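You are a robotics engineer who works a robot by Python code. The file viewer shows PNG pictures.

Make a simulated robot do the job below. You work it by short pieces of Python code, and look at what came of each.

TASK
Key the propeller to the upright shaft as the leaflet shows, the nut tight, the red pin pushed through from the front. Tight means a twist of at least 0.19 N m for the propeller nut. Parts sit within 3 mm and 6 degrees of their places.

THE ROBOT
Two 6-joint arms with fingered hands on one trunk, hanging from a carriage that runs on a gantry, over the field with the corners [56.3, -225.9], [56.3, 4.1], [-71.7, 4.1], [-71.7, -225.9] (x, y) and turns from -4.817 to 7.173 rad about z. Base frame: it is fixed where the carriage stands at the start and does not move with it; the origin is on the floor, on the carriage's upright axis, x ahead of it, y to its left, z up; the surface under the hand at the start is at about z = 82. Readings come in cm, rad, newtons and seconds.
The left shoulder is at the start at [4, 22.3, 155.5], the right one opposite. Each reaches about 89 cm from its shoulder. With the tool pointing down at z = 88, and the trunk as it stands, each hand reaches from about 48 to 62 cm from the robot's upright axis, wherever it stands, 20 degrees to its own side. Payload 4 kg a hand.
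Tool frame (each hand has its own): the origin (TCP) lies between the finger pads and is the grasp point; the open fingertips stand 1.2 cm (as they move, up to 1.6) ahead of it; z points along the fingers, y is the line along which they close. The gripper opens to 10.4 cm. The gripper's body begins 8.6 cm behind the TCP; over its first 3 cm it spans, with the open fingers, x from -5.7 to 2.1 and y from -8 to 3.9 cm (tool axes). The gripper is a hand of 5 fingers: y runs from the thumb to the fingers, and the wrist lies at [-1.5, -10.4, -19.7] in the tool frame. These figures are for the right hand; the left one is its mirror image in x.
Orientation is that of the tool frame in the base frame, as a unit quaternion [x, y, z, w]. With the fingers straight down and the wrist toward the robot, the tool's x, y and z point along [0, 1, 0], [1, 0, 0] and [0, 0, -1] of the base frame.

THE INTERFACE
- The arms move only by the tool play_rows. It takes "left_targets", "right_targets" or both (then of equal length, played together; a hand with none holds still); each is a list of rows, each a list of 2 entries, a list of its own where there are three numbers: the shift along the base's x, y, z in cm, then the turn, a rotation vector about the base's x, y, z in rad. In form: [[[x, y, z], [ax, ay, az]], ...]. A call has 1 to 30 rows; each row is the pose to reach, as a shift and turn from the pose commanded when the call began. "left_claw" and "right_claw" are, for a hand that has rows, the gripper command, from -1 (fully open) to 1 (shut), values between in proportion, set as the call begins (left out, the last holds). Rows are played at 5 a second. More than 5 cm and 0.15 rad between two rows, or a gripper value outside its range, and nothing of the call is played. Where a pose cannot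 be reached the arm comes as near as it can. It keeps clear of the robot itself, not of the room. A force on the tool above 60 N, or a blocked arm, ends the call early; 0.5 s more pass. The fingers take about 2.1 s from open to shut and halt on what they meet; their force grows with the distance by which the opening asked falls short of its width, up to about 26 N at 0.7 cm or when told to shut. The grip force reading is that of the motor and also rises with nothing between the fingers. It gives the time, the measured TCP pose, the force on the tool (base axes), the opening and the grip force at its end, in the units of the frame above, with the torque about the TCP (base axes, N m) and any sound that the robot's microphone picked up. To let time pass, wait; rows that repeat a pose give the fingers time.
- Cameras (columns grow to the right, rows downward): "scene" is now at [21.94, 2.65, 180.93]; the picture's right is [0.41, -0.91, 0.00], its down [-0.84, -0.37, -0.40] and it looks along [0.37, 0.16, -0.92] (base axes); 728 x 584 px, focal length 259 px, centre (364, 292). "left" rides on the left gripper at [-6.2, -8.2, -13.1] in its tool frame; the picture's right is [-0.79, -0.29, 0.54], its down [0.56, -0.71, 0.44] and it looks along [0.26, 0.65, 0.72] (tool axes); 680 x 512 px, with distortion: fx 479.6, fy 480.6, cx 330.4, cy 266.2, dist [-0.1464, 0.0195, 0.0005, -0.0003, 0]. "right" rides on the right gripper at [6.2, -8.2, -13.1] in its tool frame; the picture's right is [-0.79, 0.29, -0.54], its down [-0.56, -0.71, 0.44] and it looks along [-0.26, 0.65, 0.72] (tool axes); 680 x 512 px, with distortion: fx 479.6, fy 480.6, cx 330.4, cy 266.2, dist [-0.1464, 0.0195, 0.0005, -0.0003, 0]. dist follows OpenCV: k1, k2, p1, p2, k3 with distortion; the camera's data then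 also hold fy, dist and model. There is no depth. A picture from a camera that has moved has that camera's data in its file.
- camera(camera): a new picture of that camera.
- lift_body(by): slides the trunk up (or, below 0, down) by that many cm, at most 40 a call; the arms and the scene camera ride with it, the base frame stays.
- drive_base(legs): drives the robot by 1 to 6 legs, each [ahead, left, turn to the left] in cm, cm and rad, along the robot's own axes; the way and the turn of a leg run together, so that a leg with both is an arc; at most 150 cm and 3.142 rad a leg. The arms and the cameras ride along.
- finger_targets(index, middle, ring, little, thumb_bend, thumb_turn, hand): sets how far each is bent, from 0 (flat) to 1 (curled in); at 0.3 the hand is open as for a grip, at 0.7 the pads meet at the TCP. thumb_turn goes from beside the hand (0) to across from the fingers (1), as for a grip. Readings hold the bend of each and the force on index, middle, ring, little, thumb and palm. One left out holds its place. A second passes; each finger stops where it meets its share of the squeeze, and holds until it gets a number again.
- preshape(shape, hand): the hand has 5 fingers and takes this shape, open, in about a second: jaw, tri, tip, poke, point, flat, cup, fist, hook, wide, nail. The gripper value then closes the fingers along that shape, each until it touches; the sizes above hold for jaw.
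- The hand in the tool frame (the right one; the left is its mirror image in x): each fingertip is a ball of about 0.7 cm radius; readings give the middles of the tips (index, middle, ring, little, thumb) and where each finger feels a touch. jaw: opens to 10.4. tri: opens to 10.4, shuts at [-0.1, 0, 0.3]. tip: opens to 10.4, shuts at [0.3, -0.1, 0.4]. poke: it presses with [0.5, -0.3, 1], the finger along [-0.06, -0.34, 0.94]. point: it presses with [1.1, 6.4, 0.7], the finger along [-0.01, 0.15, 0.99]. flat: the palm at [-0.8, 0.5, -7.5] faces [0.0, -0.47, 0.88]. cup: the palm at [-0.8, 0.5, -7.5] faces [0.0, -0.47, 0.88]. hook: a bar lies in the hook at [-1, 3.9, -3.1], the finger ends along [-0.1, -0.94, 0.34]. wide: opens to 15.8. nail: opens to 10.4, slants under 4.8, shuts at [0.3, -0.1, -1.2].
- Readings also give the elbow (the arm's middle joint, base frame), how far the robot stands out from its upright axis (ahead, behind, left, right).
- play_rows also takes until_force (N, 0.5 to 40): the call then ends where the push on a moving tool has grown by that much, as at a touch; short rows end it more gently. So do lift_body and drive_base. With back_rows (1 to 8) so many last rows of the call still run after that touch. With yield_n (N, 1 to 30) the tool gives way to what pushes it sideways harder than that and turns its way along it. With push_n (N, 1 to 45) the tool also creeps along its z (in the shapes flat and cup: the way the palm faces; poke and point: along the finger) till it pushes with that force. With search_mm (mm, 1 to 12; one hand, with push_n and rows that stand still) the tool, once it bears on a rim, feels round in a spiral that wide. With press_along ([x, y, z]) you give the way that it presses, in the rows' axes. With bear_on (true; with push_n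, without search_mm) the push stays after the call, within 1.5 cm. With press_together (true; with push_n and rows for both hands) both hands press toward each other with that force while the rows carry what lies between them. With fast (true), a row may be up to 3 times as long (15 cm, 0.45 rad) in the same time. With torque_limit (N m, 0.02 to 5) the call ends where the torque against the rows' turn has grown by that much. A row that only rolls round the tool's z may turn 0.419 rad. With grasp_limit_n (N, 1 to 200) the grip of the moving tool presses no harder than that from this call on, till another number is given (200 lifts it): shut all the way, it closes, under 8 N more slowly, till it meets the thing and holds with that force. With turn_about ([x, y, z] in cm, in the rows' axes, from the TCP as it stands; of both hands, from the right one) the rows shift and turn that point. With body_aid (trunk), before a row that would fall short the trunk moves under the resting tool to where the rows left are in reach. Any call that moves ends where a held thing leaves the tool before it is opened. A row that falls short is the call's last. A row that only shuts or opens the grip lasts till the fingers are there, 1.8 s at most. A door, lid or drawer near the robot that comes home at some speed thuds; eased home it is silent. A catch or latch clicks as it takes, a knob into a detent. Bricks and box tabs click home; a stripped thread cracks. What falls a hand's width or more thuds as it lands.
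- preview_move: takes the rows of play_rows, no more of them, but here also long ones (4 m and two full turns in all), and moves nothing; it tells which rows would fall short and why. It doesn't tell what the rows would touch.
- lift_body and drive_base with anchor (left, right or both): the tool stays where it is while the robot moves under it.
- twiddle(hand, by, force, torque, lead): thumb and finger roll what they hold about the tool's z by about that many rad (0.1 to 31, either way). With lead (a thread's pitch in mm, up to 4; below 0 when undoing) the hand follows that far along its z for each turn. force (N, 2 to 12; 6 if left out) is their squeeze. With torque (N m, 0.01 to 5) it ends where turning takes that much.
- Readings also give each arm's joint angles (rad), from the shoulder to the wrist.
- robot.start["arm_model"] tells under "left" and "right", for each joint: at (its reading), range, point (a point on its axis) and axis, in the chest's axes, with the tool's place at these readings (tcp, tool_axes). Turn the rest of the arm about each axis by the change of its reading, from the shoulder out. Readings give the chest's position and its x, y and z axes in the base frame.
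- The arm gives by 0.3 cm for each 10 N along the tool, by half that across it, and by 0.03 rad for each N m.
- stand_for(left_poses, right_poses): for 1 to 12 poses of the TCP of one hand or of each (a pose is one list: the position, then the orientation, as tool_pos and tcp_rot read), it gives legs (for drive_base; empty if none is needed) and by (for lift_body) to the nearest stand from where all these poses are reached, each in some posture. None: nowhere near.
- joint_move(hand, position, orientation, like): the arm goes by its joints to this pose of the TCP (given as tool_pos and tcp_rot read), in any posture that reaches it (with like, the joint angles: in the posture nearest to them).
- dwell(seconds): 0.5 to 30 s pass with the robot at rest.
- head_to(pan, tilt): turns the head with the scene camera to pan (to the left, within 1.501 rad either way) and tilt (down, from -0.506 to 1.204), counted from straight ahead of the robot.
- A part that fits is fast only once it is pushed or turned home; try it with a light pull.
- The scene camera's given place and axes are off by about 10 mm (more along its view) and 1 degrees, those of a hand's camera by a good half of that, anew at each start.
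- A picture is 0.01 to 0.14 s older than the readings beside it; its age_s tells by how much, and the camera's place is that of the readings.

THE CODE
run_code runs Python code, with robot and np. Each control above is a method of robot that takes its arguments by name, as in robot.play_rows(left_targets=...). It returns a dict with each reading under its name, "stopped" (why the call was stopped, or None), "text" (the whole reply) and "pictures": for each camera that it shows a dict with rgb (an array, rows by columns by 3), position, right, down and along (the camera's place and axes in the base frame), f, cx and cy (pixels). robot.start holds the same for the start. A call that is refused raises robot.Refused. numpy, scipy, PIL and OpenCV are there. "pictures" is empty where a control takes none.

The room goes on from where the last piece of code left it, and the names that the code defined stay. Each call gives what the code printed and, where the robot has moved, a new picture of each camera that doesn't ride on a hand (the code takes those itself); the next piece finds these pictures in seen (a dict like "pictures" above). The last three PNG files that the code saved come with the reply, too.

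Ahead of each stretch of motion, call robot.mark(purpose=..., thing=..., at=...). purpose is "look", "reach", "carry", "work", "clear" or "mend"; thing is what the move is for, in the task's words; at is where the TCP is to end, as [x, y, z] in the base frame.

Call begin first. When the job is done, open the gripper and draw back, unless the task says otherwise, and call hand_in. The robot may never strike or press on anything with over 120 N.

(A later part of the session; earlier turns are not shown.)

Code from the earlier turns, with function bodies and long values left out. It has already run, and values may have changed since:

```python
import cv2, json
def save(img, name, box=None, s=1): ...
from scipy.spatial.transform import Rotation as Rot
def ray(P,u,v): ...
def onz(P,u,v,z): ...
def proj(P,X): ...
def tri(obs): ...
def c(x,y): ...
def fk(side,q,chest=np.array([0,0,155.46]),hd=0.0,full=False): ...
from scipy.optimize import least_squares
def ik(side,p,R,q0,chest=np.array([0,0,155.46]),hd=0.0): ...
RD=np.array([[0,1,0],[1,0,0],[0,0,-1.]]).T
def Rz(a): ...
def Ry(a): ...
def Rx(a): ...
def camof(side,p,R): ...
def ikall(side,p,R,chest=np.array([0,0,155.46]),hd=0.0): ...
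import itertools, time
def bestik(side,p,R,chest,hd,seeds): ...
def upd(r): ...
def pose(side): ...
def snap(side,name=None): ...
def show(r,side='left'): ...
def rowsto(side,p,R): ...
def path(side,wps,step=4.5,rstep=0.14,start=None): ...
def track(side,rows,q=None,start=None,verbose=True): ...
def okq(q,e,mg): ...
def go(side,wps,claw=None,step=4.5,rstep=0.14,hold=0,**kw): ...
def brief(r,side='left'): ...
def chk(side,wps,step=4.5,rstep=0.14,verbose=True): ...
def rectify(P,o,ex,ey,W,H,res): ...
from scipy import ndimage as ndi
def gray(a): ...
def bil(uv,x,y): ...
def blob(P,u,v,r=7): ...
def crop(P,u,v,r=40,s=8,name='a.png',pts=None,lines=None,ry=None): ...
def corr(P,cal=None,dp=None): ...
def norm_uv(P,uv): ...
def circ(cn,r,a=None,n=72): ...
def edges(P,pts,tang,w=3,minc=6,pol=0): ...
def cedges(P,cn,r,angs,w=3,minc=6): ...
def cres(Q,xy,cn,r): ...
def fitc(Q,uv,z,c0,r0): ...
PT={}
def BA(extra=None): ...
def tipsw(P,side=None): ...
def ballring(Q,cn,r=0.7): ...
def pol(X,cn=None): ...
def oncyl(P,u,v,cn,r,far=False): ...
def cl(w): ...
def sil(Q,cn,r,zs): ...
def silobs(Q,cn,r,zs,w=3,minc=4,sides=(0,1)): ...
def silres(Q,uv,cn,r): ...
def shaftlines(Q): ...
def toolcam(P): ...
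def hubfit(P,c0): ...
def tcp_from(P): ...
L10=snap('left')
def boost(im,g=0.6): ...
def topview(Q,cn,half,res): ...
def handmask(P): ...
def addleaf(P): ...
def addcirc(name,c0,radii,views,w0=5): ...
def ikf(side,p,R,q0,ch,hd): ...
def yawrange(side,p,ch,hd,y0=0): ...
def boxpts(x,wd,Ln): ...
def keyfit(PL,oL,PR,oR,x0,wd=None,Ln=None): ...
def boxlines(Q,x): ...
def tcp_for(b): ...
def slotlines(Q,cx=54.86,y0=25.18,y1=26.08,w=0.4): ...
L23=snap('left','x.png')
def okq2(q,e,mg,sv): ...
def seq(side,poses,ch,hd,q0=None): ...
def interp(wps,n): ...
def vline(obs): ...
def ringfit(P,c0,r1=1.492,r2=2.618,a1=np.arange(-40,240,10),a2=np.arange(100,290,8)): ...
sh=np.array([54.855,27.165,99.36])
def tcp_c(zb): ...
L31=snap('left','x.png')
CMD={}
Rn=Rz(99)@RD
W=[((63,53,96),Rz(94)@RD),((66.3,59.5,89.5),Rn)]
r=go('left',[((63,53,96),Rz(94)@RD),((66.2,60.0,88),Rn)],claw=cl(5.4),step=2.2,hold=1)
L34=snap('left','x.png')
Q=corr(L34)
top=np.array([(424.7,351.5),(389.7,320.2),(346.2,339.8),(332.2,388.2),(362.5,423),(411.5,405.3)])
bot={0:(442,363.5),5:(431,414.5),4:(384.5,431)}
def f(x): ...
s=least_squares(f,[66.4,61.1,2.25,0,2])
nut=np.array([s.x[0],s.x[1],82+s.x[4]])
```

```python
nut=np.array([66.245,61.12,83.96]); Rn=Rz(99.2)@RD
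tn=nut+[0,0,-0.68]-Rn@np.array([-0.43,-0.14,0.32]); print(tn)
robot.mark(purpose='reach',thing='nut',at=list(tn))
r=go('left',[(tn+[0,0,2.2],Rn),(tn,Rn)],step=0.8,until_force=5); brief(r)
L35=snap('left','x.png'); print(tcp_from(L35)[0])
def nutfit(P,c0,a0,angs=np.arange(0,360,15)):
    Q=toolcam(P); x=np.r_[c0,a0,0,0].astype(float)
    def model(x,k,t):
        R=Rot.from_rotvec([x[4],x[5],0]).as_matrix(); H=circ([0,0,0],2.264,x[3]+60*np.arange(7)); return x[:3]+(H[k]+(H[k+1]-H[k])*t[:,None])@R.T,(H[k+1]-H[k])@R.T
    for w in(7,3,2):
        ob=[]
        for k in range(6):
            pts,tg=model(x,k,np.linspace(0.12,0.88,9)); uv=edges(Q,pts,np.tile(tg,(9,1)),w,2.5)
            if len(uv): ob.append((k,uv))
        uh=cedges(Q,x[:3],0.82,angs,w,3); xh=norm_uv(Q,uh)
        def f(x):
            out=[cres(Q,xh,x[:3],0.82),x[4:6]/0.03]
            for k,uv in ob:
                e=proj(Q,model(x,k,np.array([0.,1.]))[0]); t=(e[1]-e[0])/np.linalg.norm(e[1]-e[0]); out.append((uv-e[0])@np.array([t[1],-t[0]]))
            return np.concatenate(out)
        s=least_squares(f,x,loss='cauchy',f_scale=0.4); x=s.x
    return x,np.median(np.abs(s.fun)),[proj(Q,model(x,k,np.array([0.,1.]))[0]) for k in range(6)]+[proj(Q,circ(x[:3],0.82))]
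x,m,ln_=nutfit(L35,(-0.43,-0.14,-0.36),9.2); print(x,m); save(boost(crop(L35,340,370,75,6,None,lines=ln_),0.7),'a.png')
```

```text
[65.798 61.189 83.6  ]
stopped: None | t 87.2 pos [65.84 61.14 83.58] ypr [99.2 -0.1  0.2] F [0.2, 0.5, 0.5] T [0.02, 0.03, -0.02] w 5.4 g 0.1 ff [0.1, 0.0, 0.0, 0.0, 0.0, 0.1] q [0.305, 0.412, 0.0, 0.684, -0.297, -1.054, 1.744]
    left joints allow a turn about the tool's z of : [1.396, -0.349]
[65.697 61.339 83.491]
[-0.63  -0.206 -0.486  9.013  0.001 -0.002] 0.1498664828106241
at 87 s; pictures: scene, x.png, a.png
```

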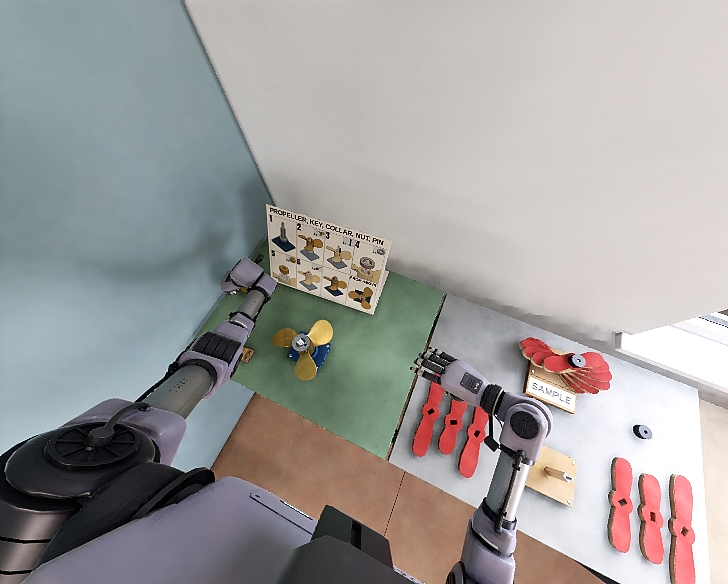

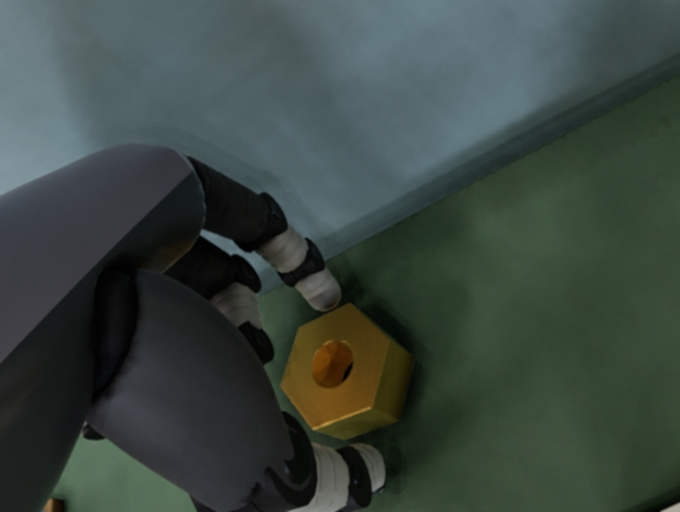

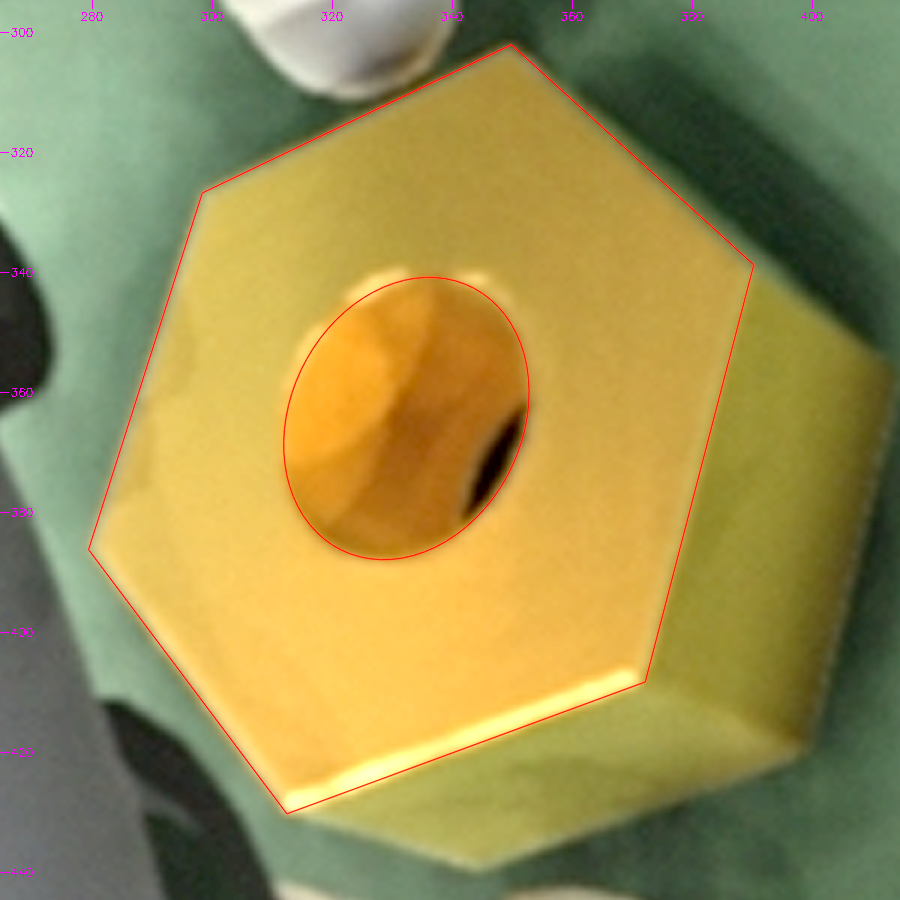

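```python
CMD['left']=(tn,Rn); tn2=tn+Rn@np.array([-0.16,-0.03,0])
robot.mark(purpose='reach',thing='nut',at=list(tn2))
r=go('left',[(tn2,Rn)],claw=1.0,hold=5,grasp_limit_n=14); brief(r); print(r['left_fingertips'],r.get('left_touch'))
L36=snap('left','x.png'); x,m,ln_=nutfit(L36,(-0.45,-0.16,-0.45),9.2); print(x,m); save(boost(crop(L36,340,370,75,6,None,lines=ln_),0.7),'a.png')
# stands for the nut on the shaft and for the pin
def Rpin(al): 
    a=np.radians(al); y=np.array([0,1.,0]); z=np.array([np.sin(a),0,-np.cos(a)]); return np.array([np.cross(y,z),y,z]).T
def Rpick(al,ps): return Rz(ps-90)@Ry(90)@Rpin(al)
def slerpposes(wps,n):
    out=[]
    for (p0,R0_),(p1,R1_),m in zip(wps[:-1],wps[1:],n):
        rv=Rot.from_matrix(R1_@R0_.T).as_rotvec()
        for t in np.linspace(0,1,m,endpoint=False): out.append((np.array(p0)*(1-t)+np.array(p1)*t,Rot.from_rotvec(rv*t).as_matrix()@R0_))
    out.append((np.array(wps[-1][0],float),wps[-1][1])); return out
print(Rpick(60,0))
for x_,y_ in itertools.product((12,16,20,24),(-16,-12,-8)):
    ch=np.array([x_,y_,146.1]); o=[]
    for al,ps in((60,0),(60,30),(50,0),(50,30),(70,20)):
        W=[((54.85,27.2,102),Rz(40)@RD),((44.8,55,93),Rpick(al,ps)),((44.8,56.3,87),Rpick(al,ps)),((44.8,55,94),Rpick(al,ps)),((48,27.2,98.5),Rpin(al)),((53,27.2,98.3),Rpin(al))]
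        w=seq('left',slerpposes(W,(8,2,2,12,1)),ch,0); o.append(None if w is None else np.round(w[:3],2).tolist())
    print((x_,y_),yawrange('left',(54.85,27.2,101.5),ch,0),yawrange('left',(54.85,27.2,97),ch,0),o)
```

```text
stopped: None | t 88.9 pos [65.89 61.15 83.58] ypr [99.2 -0.1  0.2] F [-0.7, 0.4, 0.3] T [-0.01, 0.02, -0.01] w 3.37 g 13.6 ff [12.5, 0.0, 0.0, 0.0, 12.7, 0.0] q [0.316, 0.41, 0.0, 0.668, -0.302, -1.047, 1.745]
    left joints allow a turn about the tool's z of : [1.396, -0.349]
[[-0.71, 2.18, 0.42], [0.98, -0.5, -5.23], [2.67, -0.7, -6.11], [4.19, -1.03, -6.64], [0.08, -2.55, 0.3]] [[-0.73, 1.77, 0.34], None, None, None, [0.06, -2.07, 0.23]]
[-0.333 -0.191 -0.452 11.396 -0.006  0.009] 0.20553064312606673
[[-0.     1.    -0.   ]
 [ 0.866  0.     0.5  ]
 [ 0.5    0.    -0.866]]
(12, -16) [-100, 110] [-110, 120] [[0.01, 0.26, 1.72], [0.01, 0.26, 5.02], None, [0.44, 0.23, 5.38], None]
(12, -12) [-100, 80] [-110, 80] [[0.07, 0.14, 2.72], [0.07, 0.14, 5.05], [0.5, 0.1, 1.32], [0.5, 0.1, 5.86], None]
(12, -8) [-100, 40] [-110, 40] [[0.11, 0.02, 3.21], [0.11, 0.02, 4.97], [0.37, -0.03, 2.47], [0.37, -0.03, 5.6], None]
(16, -16) [-110, 100] [-110, 120] [None, None, None, [0.33, 0.26, 5.71], None]
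(16, -12) [-110, 90] [-110, 80] [None, None, [0.39, 0.12, 1.23], [0.41, 0.12, 5.59], None]
(16, -8) [-100, 40] [-110, 40] [None, None, [0.37, -0.03, 2.24], [0.37, -0.03, 5.3], None]
(20, -16) [0, 100] [-120, 110] [None, None, [0.18, 0.29, 1.38], [0.18, 0.29, 5.57], None]
(20, -12) [-110, 100] [-110, 90] [None, None, [0.23, 0.14, 1.6], [0.28, 0.14, 5.37], None]
(20, -8) [-110, 40] [-110, 40] [None, None, [0.27, -0.02, 2.27], [0.31, -0.02, 5.06], None]
(24, -16) None [-120, 110] [None, None, [0.02, 0.33, 1.61], [0.02, 0.33, 3.71], None]
(24, -12) [0, 100] [-120, 90] [None, None, [0.06, 0.16, 2.16], [0.12, 0.16, 5.26], None]
(24, -8) [-120, 40] [-120, 40] [None, None, [0.11, 0.0, 2.58], [0.19, 0.0, 4.95], None]
at 89 s; pictures: scene, x.png, a.png
```

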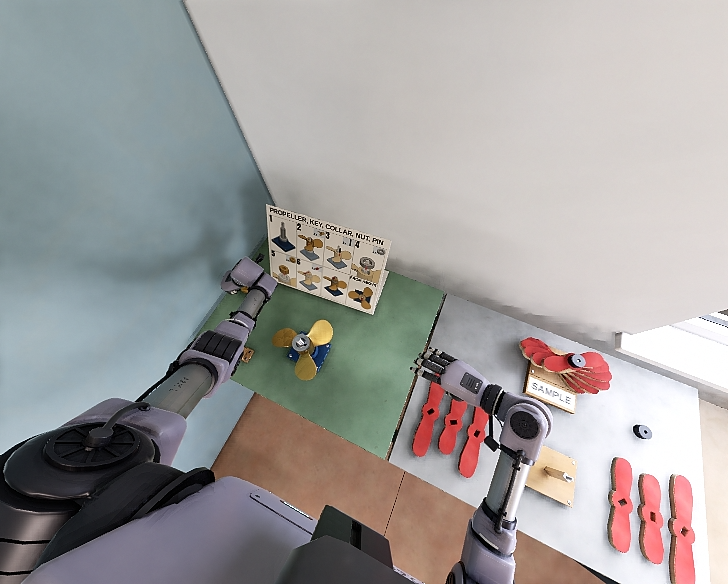

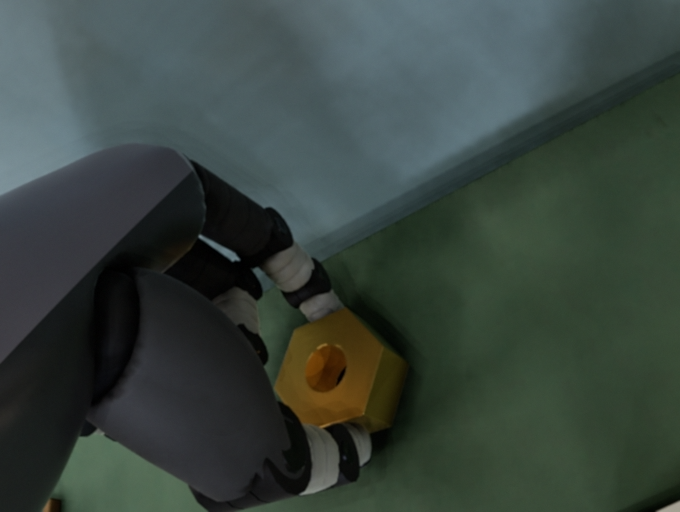

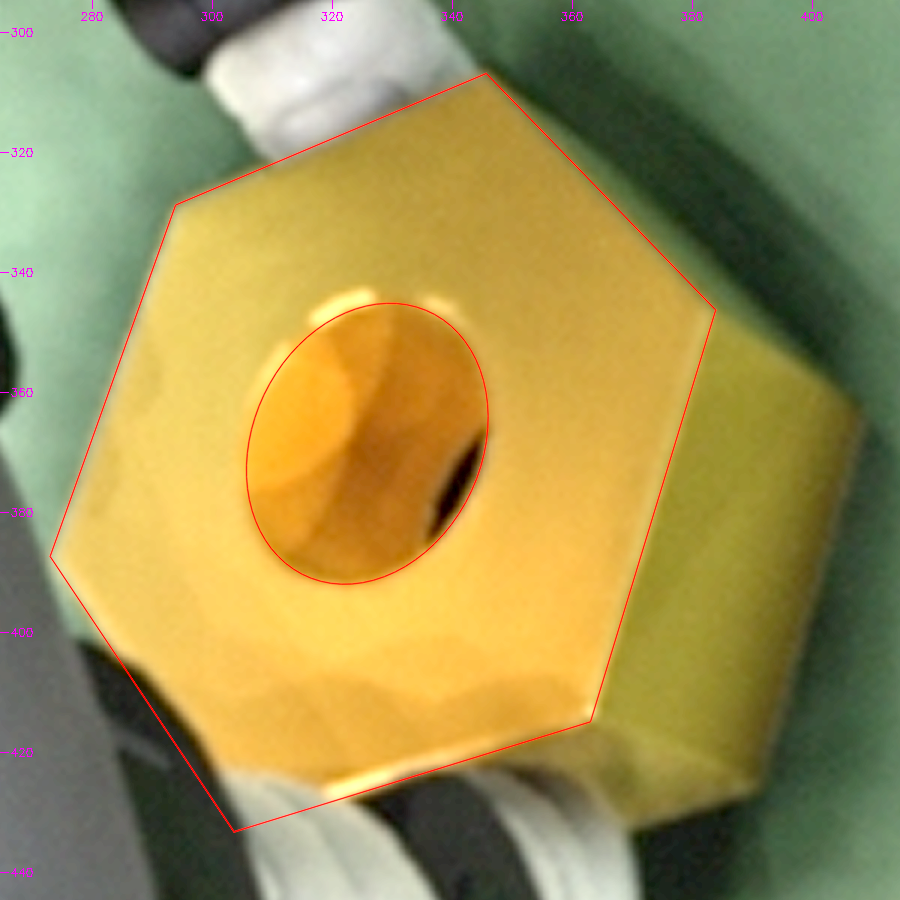

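```python
robot.mark(purpose='carry',thing='nut',at=[54.9,27.5,101.8])
W=[(tn2+[0,-0.1,1.5],Rn),((65.5,57,92),Rz(90)@RD),((64.8,42,102.5),Rz(45)@RD)]
chk('left',W,step=3,verbose=False)
r=go('left',W,step=3); brief(r)
L37=snap('left','x.png'); x,m,ln_=nutfit(L37,(-0.33,-0.19,-0.45),11); print(x,m)
r=upd(robot.drive_base(legs=[[-10,-11,0]])); CMD={}; brief(r); print(r['chest position'])
L38=snap('left','x.png'); R23=snap('right','y.png'); x,m,ln_=nutfit(L38,x[:3],x[3]); print(x,m); save(boost(crop(L38,340,370,75,6,None,lines=ln_),0.7),'a.png')
```

```text
11 every row is in reach
stopped: None | t 91.5 pos [ 64.66  42.02 102.45] ypr [45.2 -0.4  0.2] F [1.0, -0.7, -2.5] T [0.0, -0.01, -0.01] w 3.28 g 14.0 ff [12.9, 0.0, 0.0, 0.0, 13.0, 0.0] q [-0.229, 0.4, 0.0, 2.072, -0.138, -1.429, 0.953]
    left joints allow a turn about the tool's z of : [2.793, -1.047]
[-0.381 -0.104 -0.323  8.848  0.019 -0.02 ] 0.29381598778527657
stopped: None | t 93.1 pos [ 54.73  30.9  102.36] ypr [45.3 -0.4  0.2] F [0.3, 0.1, -1.8] T [0.02, 0.03, -0.03] w 3.28 g 14.2 ff [13.1, 0.0, 0.0, 0.0, 13.1, 0.1] q [-0.229, 0.401, 0.0, 2.07, -0.136, -1.428, 0.956]
[16.05, -12.17, 146.11]
[-0.406 -0.137 -0.382  8.973  0.024 -0.022] 0.31395723091437355
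at 93 s; pictures: scene, x.png, y.png, a.png
```

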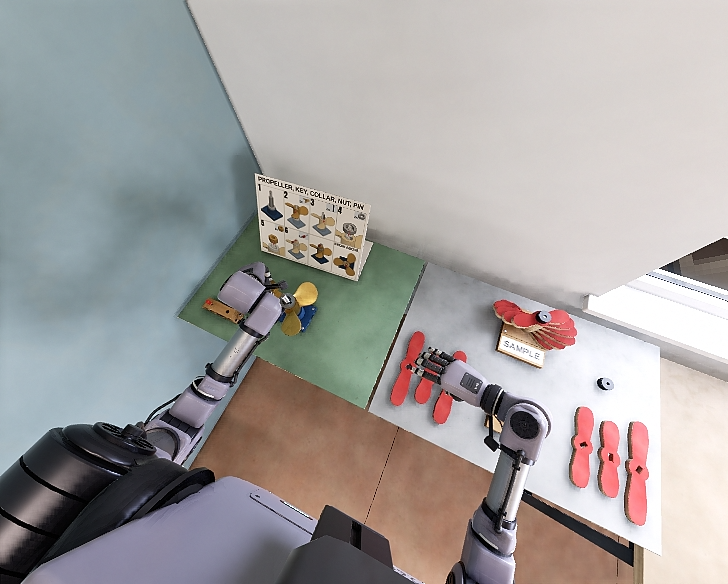

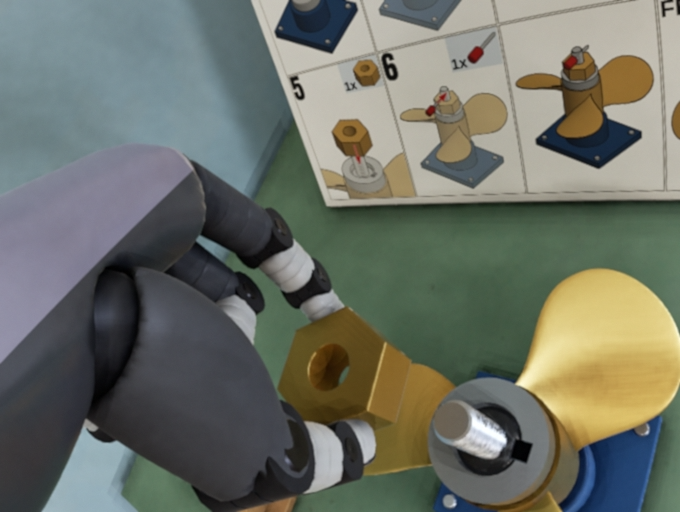

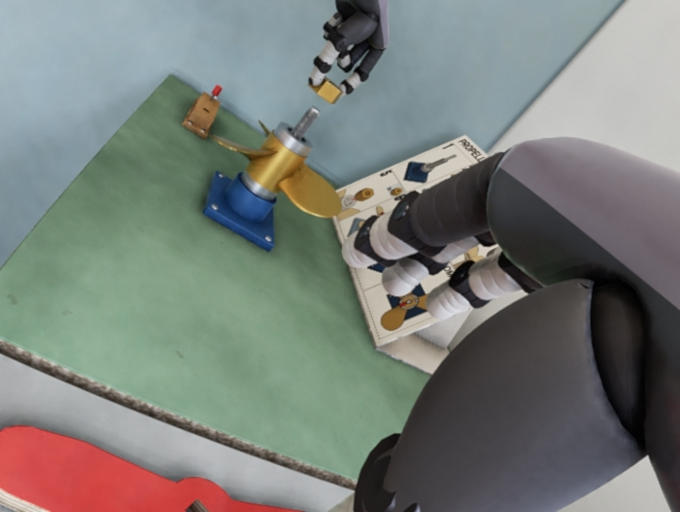

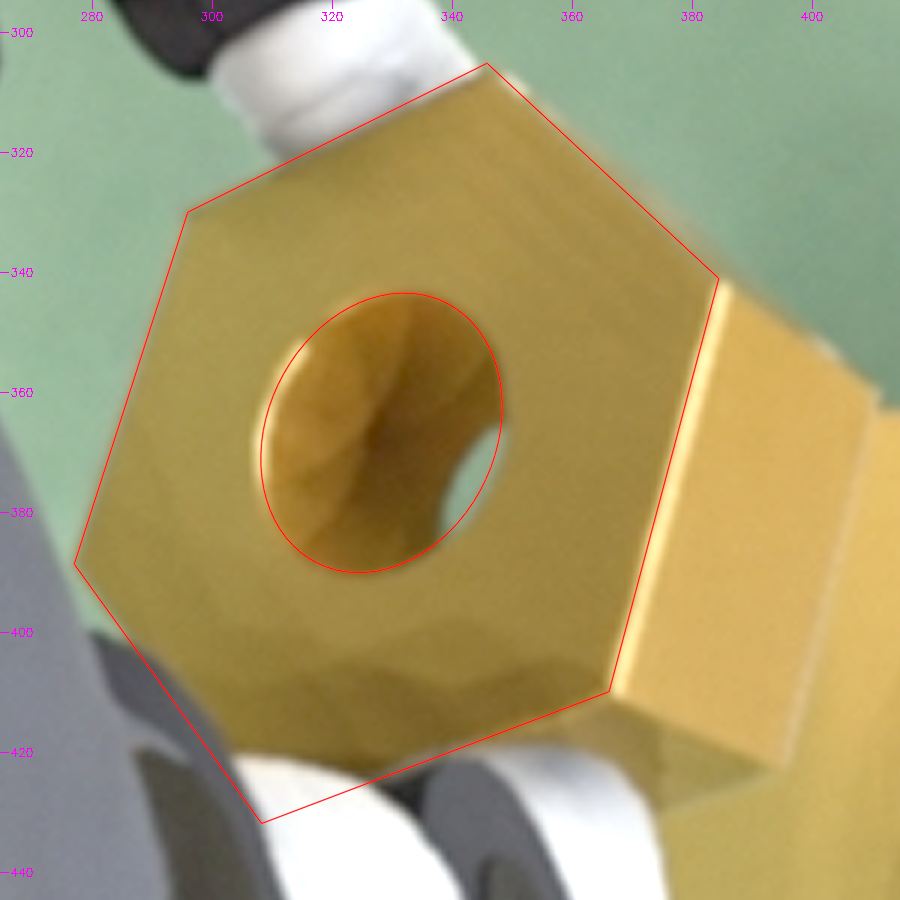

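```python
Qt=toolcam(L38)
def nutpts(x):
    R=Rot.from_rotvec([x[4],x[5],0]).as_matrix(); H=circ([0,0,0],2.264,x[3]+60*np.arange(6)); return x[:3]+np.vstack([H,H+[0,0,1.96]])@R.T,R
print(proj(Qt,nutpts(x)[0]))
obs={3:(386,341),2:(346.5,306.5),1:(295.5,330),0:(276.8,388.5),4:(368.5,410.3),9:(411.5,359.5),10:(396,422.8)}
uh=cedges(Qt,x[:3],0.82,np.arange(100,300,12),2,3); xh=norm_uv(Qt,uh)
s=least_squares(lambda y:np.r_[np.concatenate([proj(Qt,nutpts(y)[0][k])[0]-uv for k,uv in obs.items()]),cres(Qt,xh,y[:3],0.82)*0.5,(y[2]+0.4)/0.05],x); xn=s.x; print(xn,np.std(s.fun))
Rnt=nutpts(xn)[1]; nb_t=xn[:3]+Rnt@[0,0,1.96]; print('bottom in tool',nb_t)
Q=corr(L38)
print('collar seen at',fitc(Q,cedges(Q,[sh[0],sh[1],95.36],2.618,np.arange(-60,200,10),3,3),95.36,sh,2.618))
uv=cedges(Q,sh,0.63,np.arange(-100,120,15),3,3); print('stud',fitc(Q,uv,99.36,sh,0.63))
Rs=Rz(25)@RD@Rnt.T
def tcp_n(zb): return np.array([sh[0],sh[1],zb])-Rs@nb_t
robot.mark(purpose='carry',thing='nut',at=list(tcp_n(99.8)))
r=go('left',[(tcp_n(100.4),Rs),(tcp_n(99.85),Rs)],step=1.3,rstep=0.1,hold=1); brief(r)
L39=snap('left','x.png'); R24=snap('right','y.png'); print(tcp_n(99.85),tcp_from(L39)[0])
a=crop(L39,370,390,70,7,None); b=crop(R24,315,115,49,10,None); save(np.hstack([boost(a,0.7),b]),'a.png')
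```

```text
[[276.874 388.517]
 [295.799 329.869]
 [345.677 305.041]
 [384.307 340.915]
 [366.011 409.779]
 [308.111 431.75 ]
 [309.14  401.431]
 [325.659 346.627]
 [373.176 324.412]
 [410.921 358.866]
 [395.238 422.2  ]
 [340.687 441.957]]
[-0.439 -0.174 -0.396  8.501  0.017  0.003] 0.35343104551144566
bottom in tool [-0.433 -0.207  1.564]
collar seen at (array([54.899, 27.25 ,  2.632]), np.float64(0.8716573661882077))
stud (array([54.743, 27.324,  0.757]), np.float64(0.5429153969875392))
stopped: None | t 94.8 pos [ 54.82  27.45 101.51] ypr [25.1 -0.7 -0.2] F [-0.7, 1.3, -0.8] T [-0.01, -0.01, 0.02] w 3.28 g 13.7 ff [12.9, 0.1, 0.0, 0.1, 13.0, 0.0] q [-0.302, 0.419, 0.0, 2.122, 0.007, -1.246, 0.681]
    left joints allow a turn about the tool's z of : [2.443, -1.396]
[ 54.833  27.638 101.416] [ 54.9    27.644 101.535]
at 95 s; pictures: scene, x.png, y.png, a.png
```

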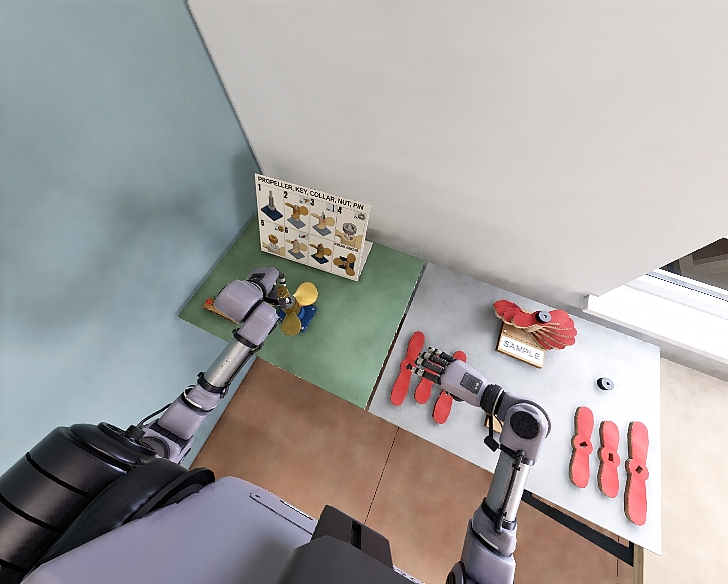

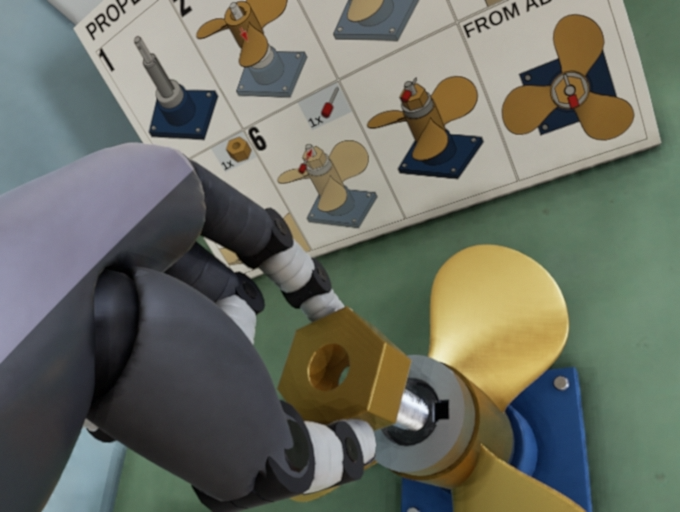

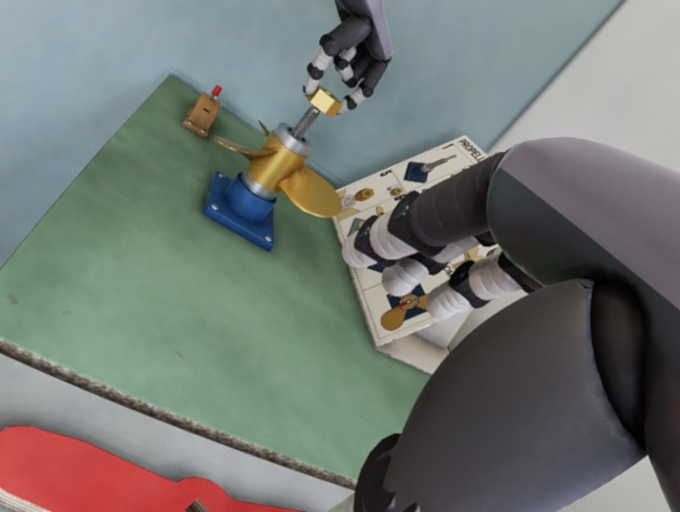

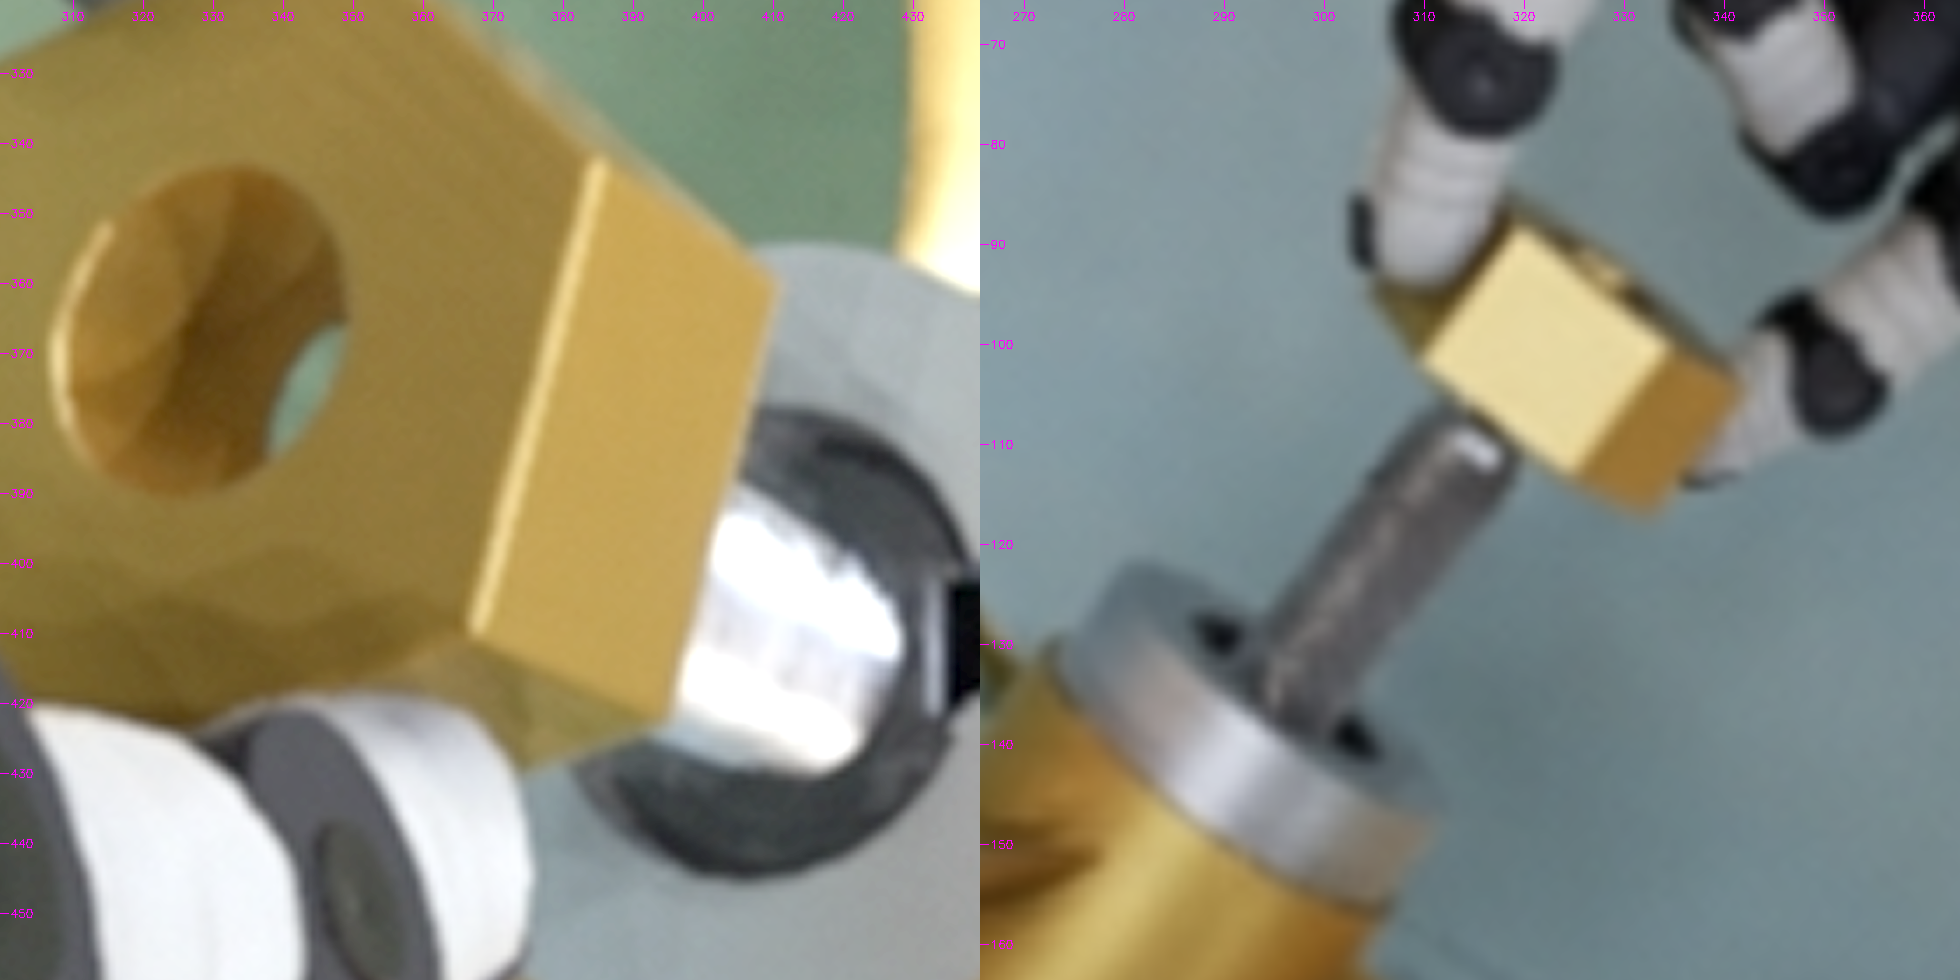

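```python
Q=corr(L39); p,R=tcp_from(L39)
nb=p+R@nb_t; print('nut bottom',nb)
u1=cedges(Q,[sh[0],sh[1],95.36],2.618,np.r_[np.arange(0,30,8),np.arange(150,200,8)],3,3); u2=cedges(Q,[sh[0],sh[1],95.36],1.492,np.r_[np.arange(-60,10,8),np.arange(160,240,8)],3,3)
x1,x2=norm_uv(Q,u1),norm_uv(Q,u2); s=least_squares(lambda y:np.r_[cres(Q,x1,np.r_[y,95.36],2.618),cres(Q,x2,np.r_[y,95.36],1.492)],sh[:2],loss='soft_l1',f_scale=0.3); print('collar',s.x,np.std(s.fun))
print('key notch',[onz(Q,*uv,95.36) for uv in[(447.5,399.5),(448.5,418.5)]], 'bolt',onz(Q,*blob(L39,562,383,10),PT['boltBR'][2]),PT['boltBR'])
QR=corr(R24); NP=p+nutpts(xn)[0]@R.T; U=proj(QR,NP)
a=crop(L39,420,410,70,7,None,lines=[proj(Q,circ([sh[0],sh[1],95.36],2.618)),proj(Q,circ([sh[0],sh[1],95.36],1.492)),proj(Q,circ([sh[0],sh[1],95.0],0.79))],pts=np.vstack([u1,u2]))
b=crop(R24,315,115,49,10,None,lines=[U[[0,1,2,3,4,5,0]],U[[6,7,8,9,10,11,6]],proj(QR,circ(sh,0.79)),proj(QR,circ([sh[0],sh[1],95.36],2.618))]); save(np.hstack([boost(a,0.7),b]),'a.png')
```

```text
nut bottom [54.915 27.166 99.971]
collar [54.851 27.203] 0.5576003850262526
key notch [array([55.236, 25.358, 95.36 ]), array([54.42 , 25.322, 95.36 ])] bolt [58.838 22.14  83.197] [58.864 22.124 83.197]
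at 95 s; pictures: a.png
```

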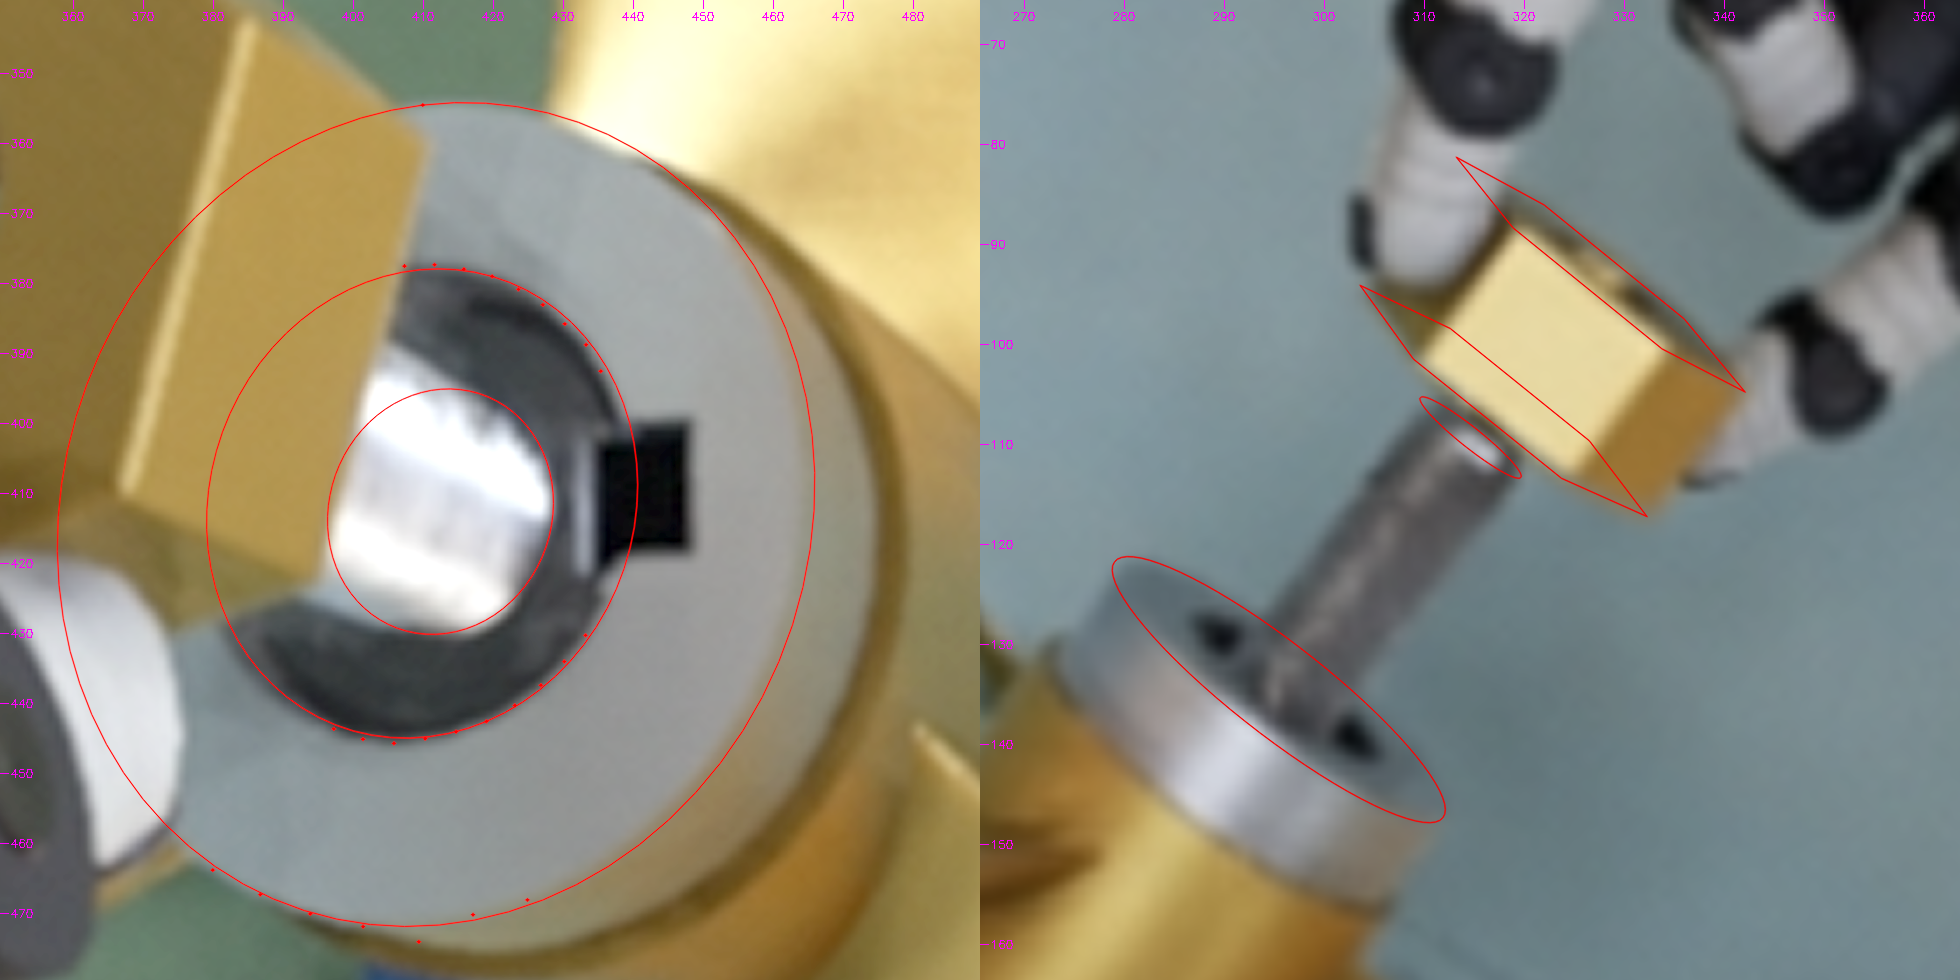

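```python
n0=CMD['left'][0]+[-0.09,0.02,0]
robot.mark(purpose='carry',thing='nut',at=list(n0-[0,0,1.0]))
r=go('left',[(n0-[0,0,0.15],Rs),(n0-[0,0,4.6],Rs)],step=0.2,until_force=4.5); brief(r); print(r['left_fingertips'],r.get('left_touch'))
L40=snap('left','x.png'); R25=snap('right','y.png'); p,R=tcp_from(L40); print(p,'nut bottom',p+R@nb_t)
a=crop(L40,360,385,70,7,None); b=crop(R25,315,115,49,10,None); save(np.hstack([boost(a,0.7),b]),'a.png')
```

```text
stopped: stopped in row 22 (left hand): the force on the tool changed by as much as was asked; the commanded pose now lies on the row's line, as far along as the tool got | t 99.8 pos [54.78 27.57 97.78] ypr [25.1 -0.6 -0.3] F [0.1, -0.4, -1.5] T [0.04, 0.02, 0.02] w 3.3 g 13.7 ff [13.3, 0.0, 0.1, 0.0, 13.2, 0.0] q [-0.309, 0.363, 0.0, 2.016, -0.033, -1.136, 0.656]
    left joints allow a turn about the tool's z of : [2.443, -1.571]
    stopped in row 22 (left hand) : the force on the tool changed by as much as was asked; the commanded pose now lies on the row's line, as far along as the tool got
[[-0.71, 2.18, 0.42], [0.96, -0.33, -5.84], [2.65, -0.4, -6.53], [4.3, -0.73, -7.1], [-0.02, -2.64, 0.34]] [[-0.71, 1.87, 0.44], None, None, None, [-0.11, -2.03, 0.29]]
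[54.889 27.745 97.748] nut bottom [54.905 27.265 96.185]
at 100 s; pictures: scene, x.png, y.png, a.png
```

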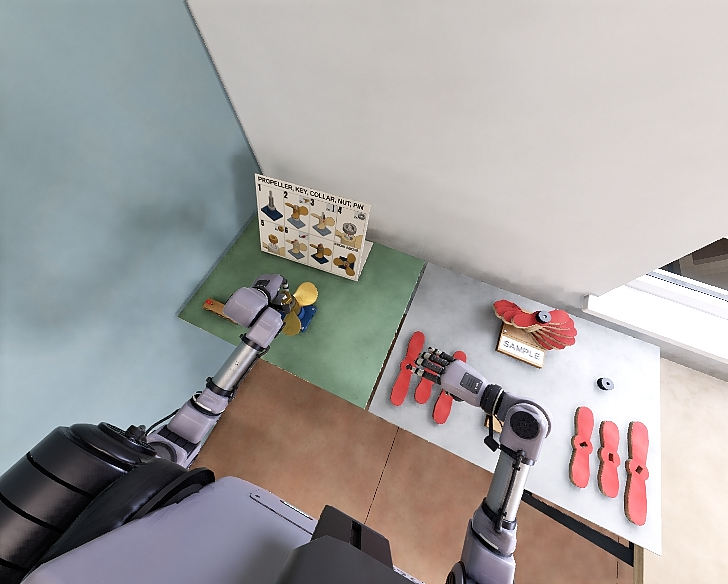

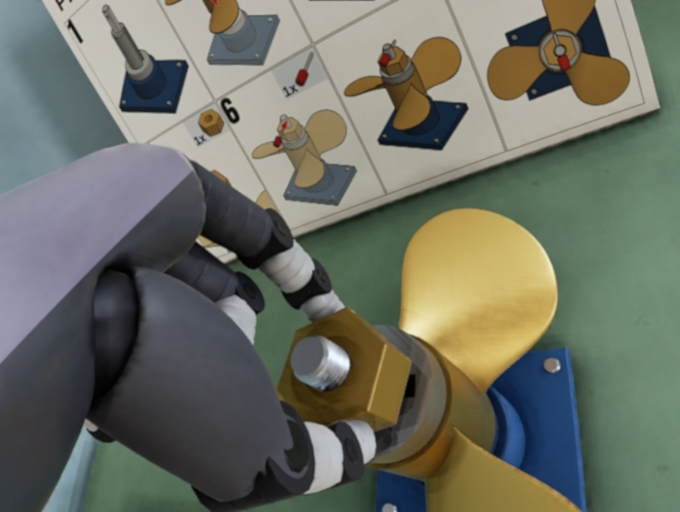

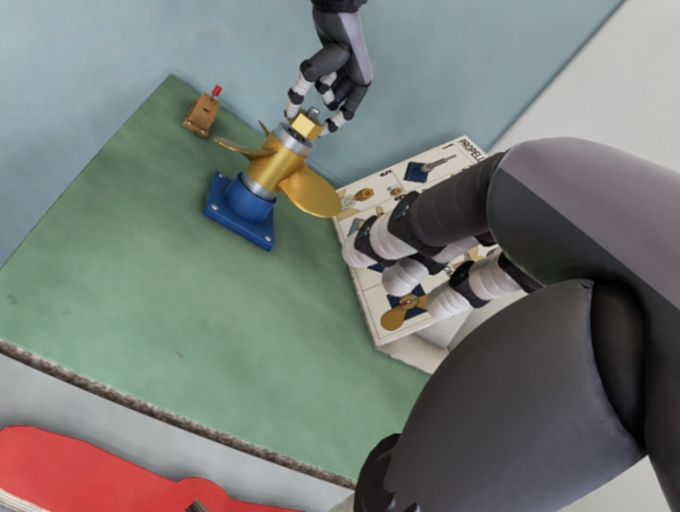

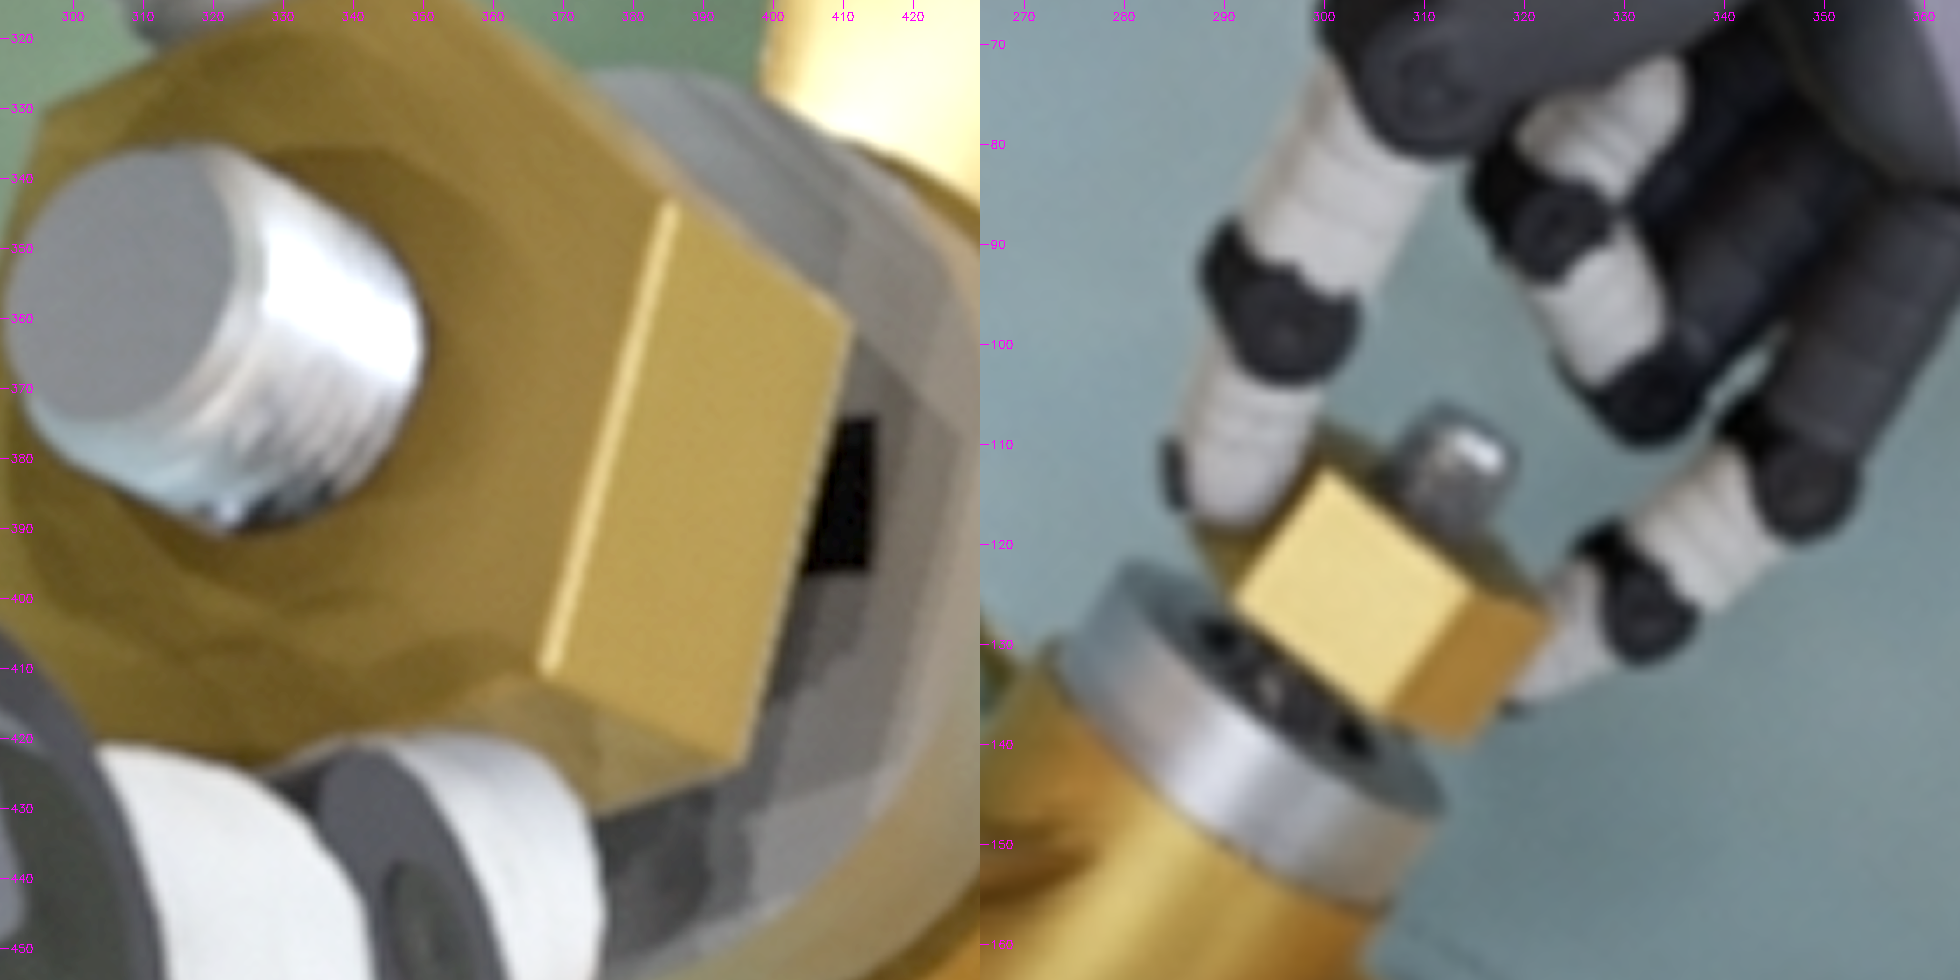

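```python
ims=[]
for P in(L31,L10,L23):
    Q=corr(P); d=Q['position'][:2]-sh[:2]; a0=np.arctan2(d[1],d[0])
    A,Z=np.meshgrid(a0+np.linspace(-1.3,1.3,260),np.arange(99.4,95.0,-0.008))
    pts=np.stack([sh[0]+0.79*np.cos(A),sh[1]+0.79*np.sin(A),Z],-1).reshape(-1,3); uv=proj(Q,pts).reshape(*A.shape,2).astype(np.float32)
    im=cv2.remap(np.ascontiguousarray(P['rgb']).astype(np.uint8),uv[...,0],uv[...,1],cv2.INTER_CUBIC); ims.append(im)
    g=gray(im)[130:500]; g-=ndi.gaussian_filter1d(g,25,axis=0); F=(np.abs(np.fft.rfft(g*np.hanning(len(g))[:,None],4096,axis=0))**2).mean(1); fr=np.fft.rfftfreq(4096,0.008)
    ok=(fr>3)&(fr<12); print('pitch mm',10/fr[ok][F[ok].argmax()])
save(np.hstack(ims),'a.png',s=1.5)
```

```text
pitch mm 2.010306748466258
pitch mm 2.56
pitch mm 3.30989898989899
at 100 s; pictures: a.png
```

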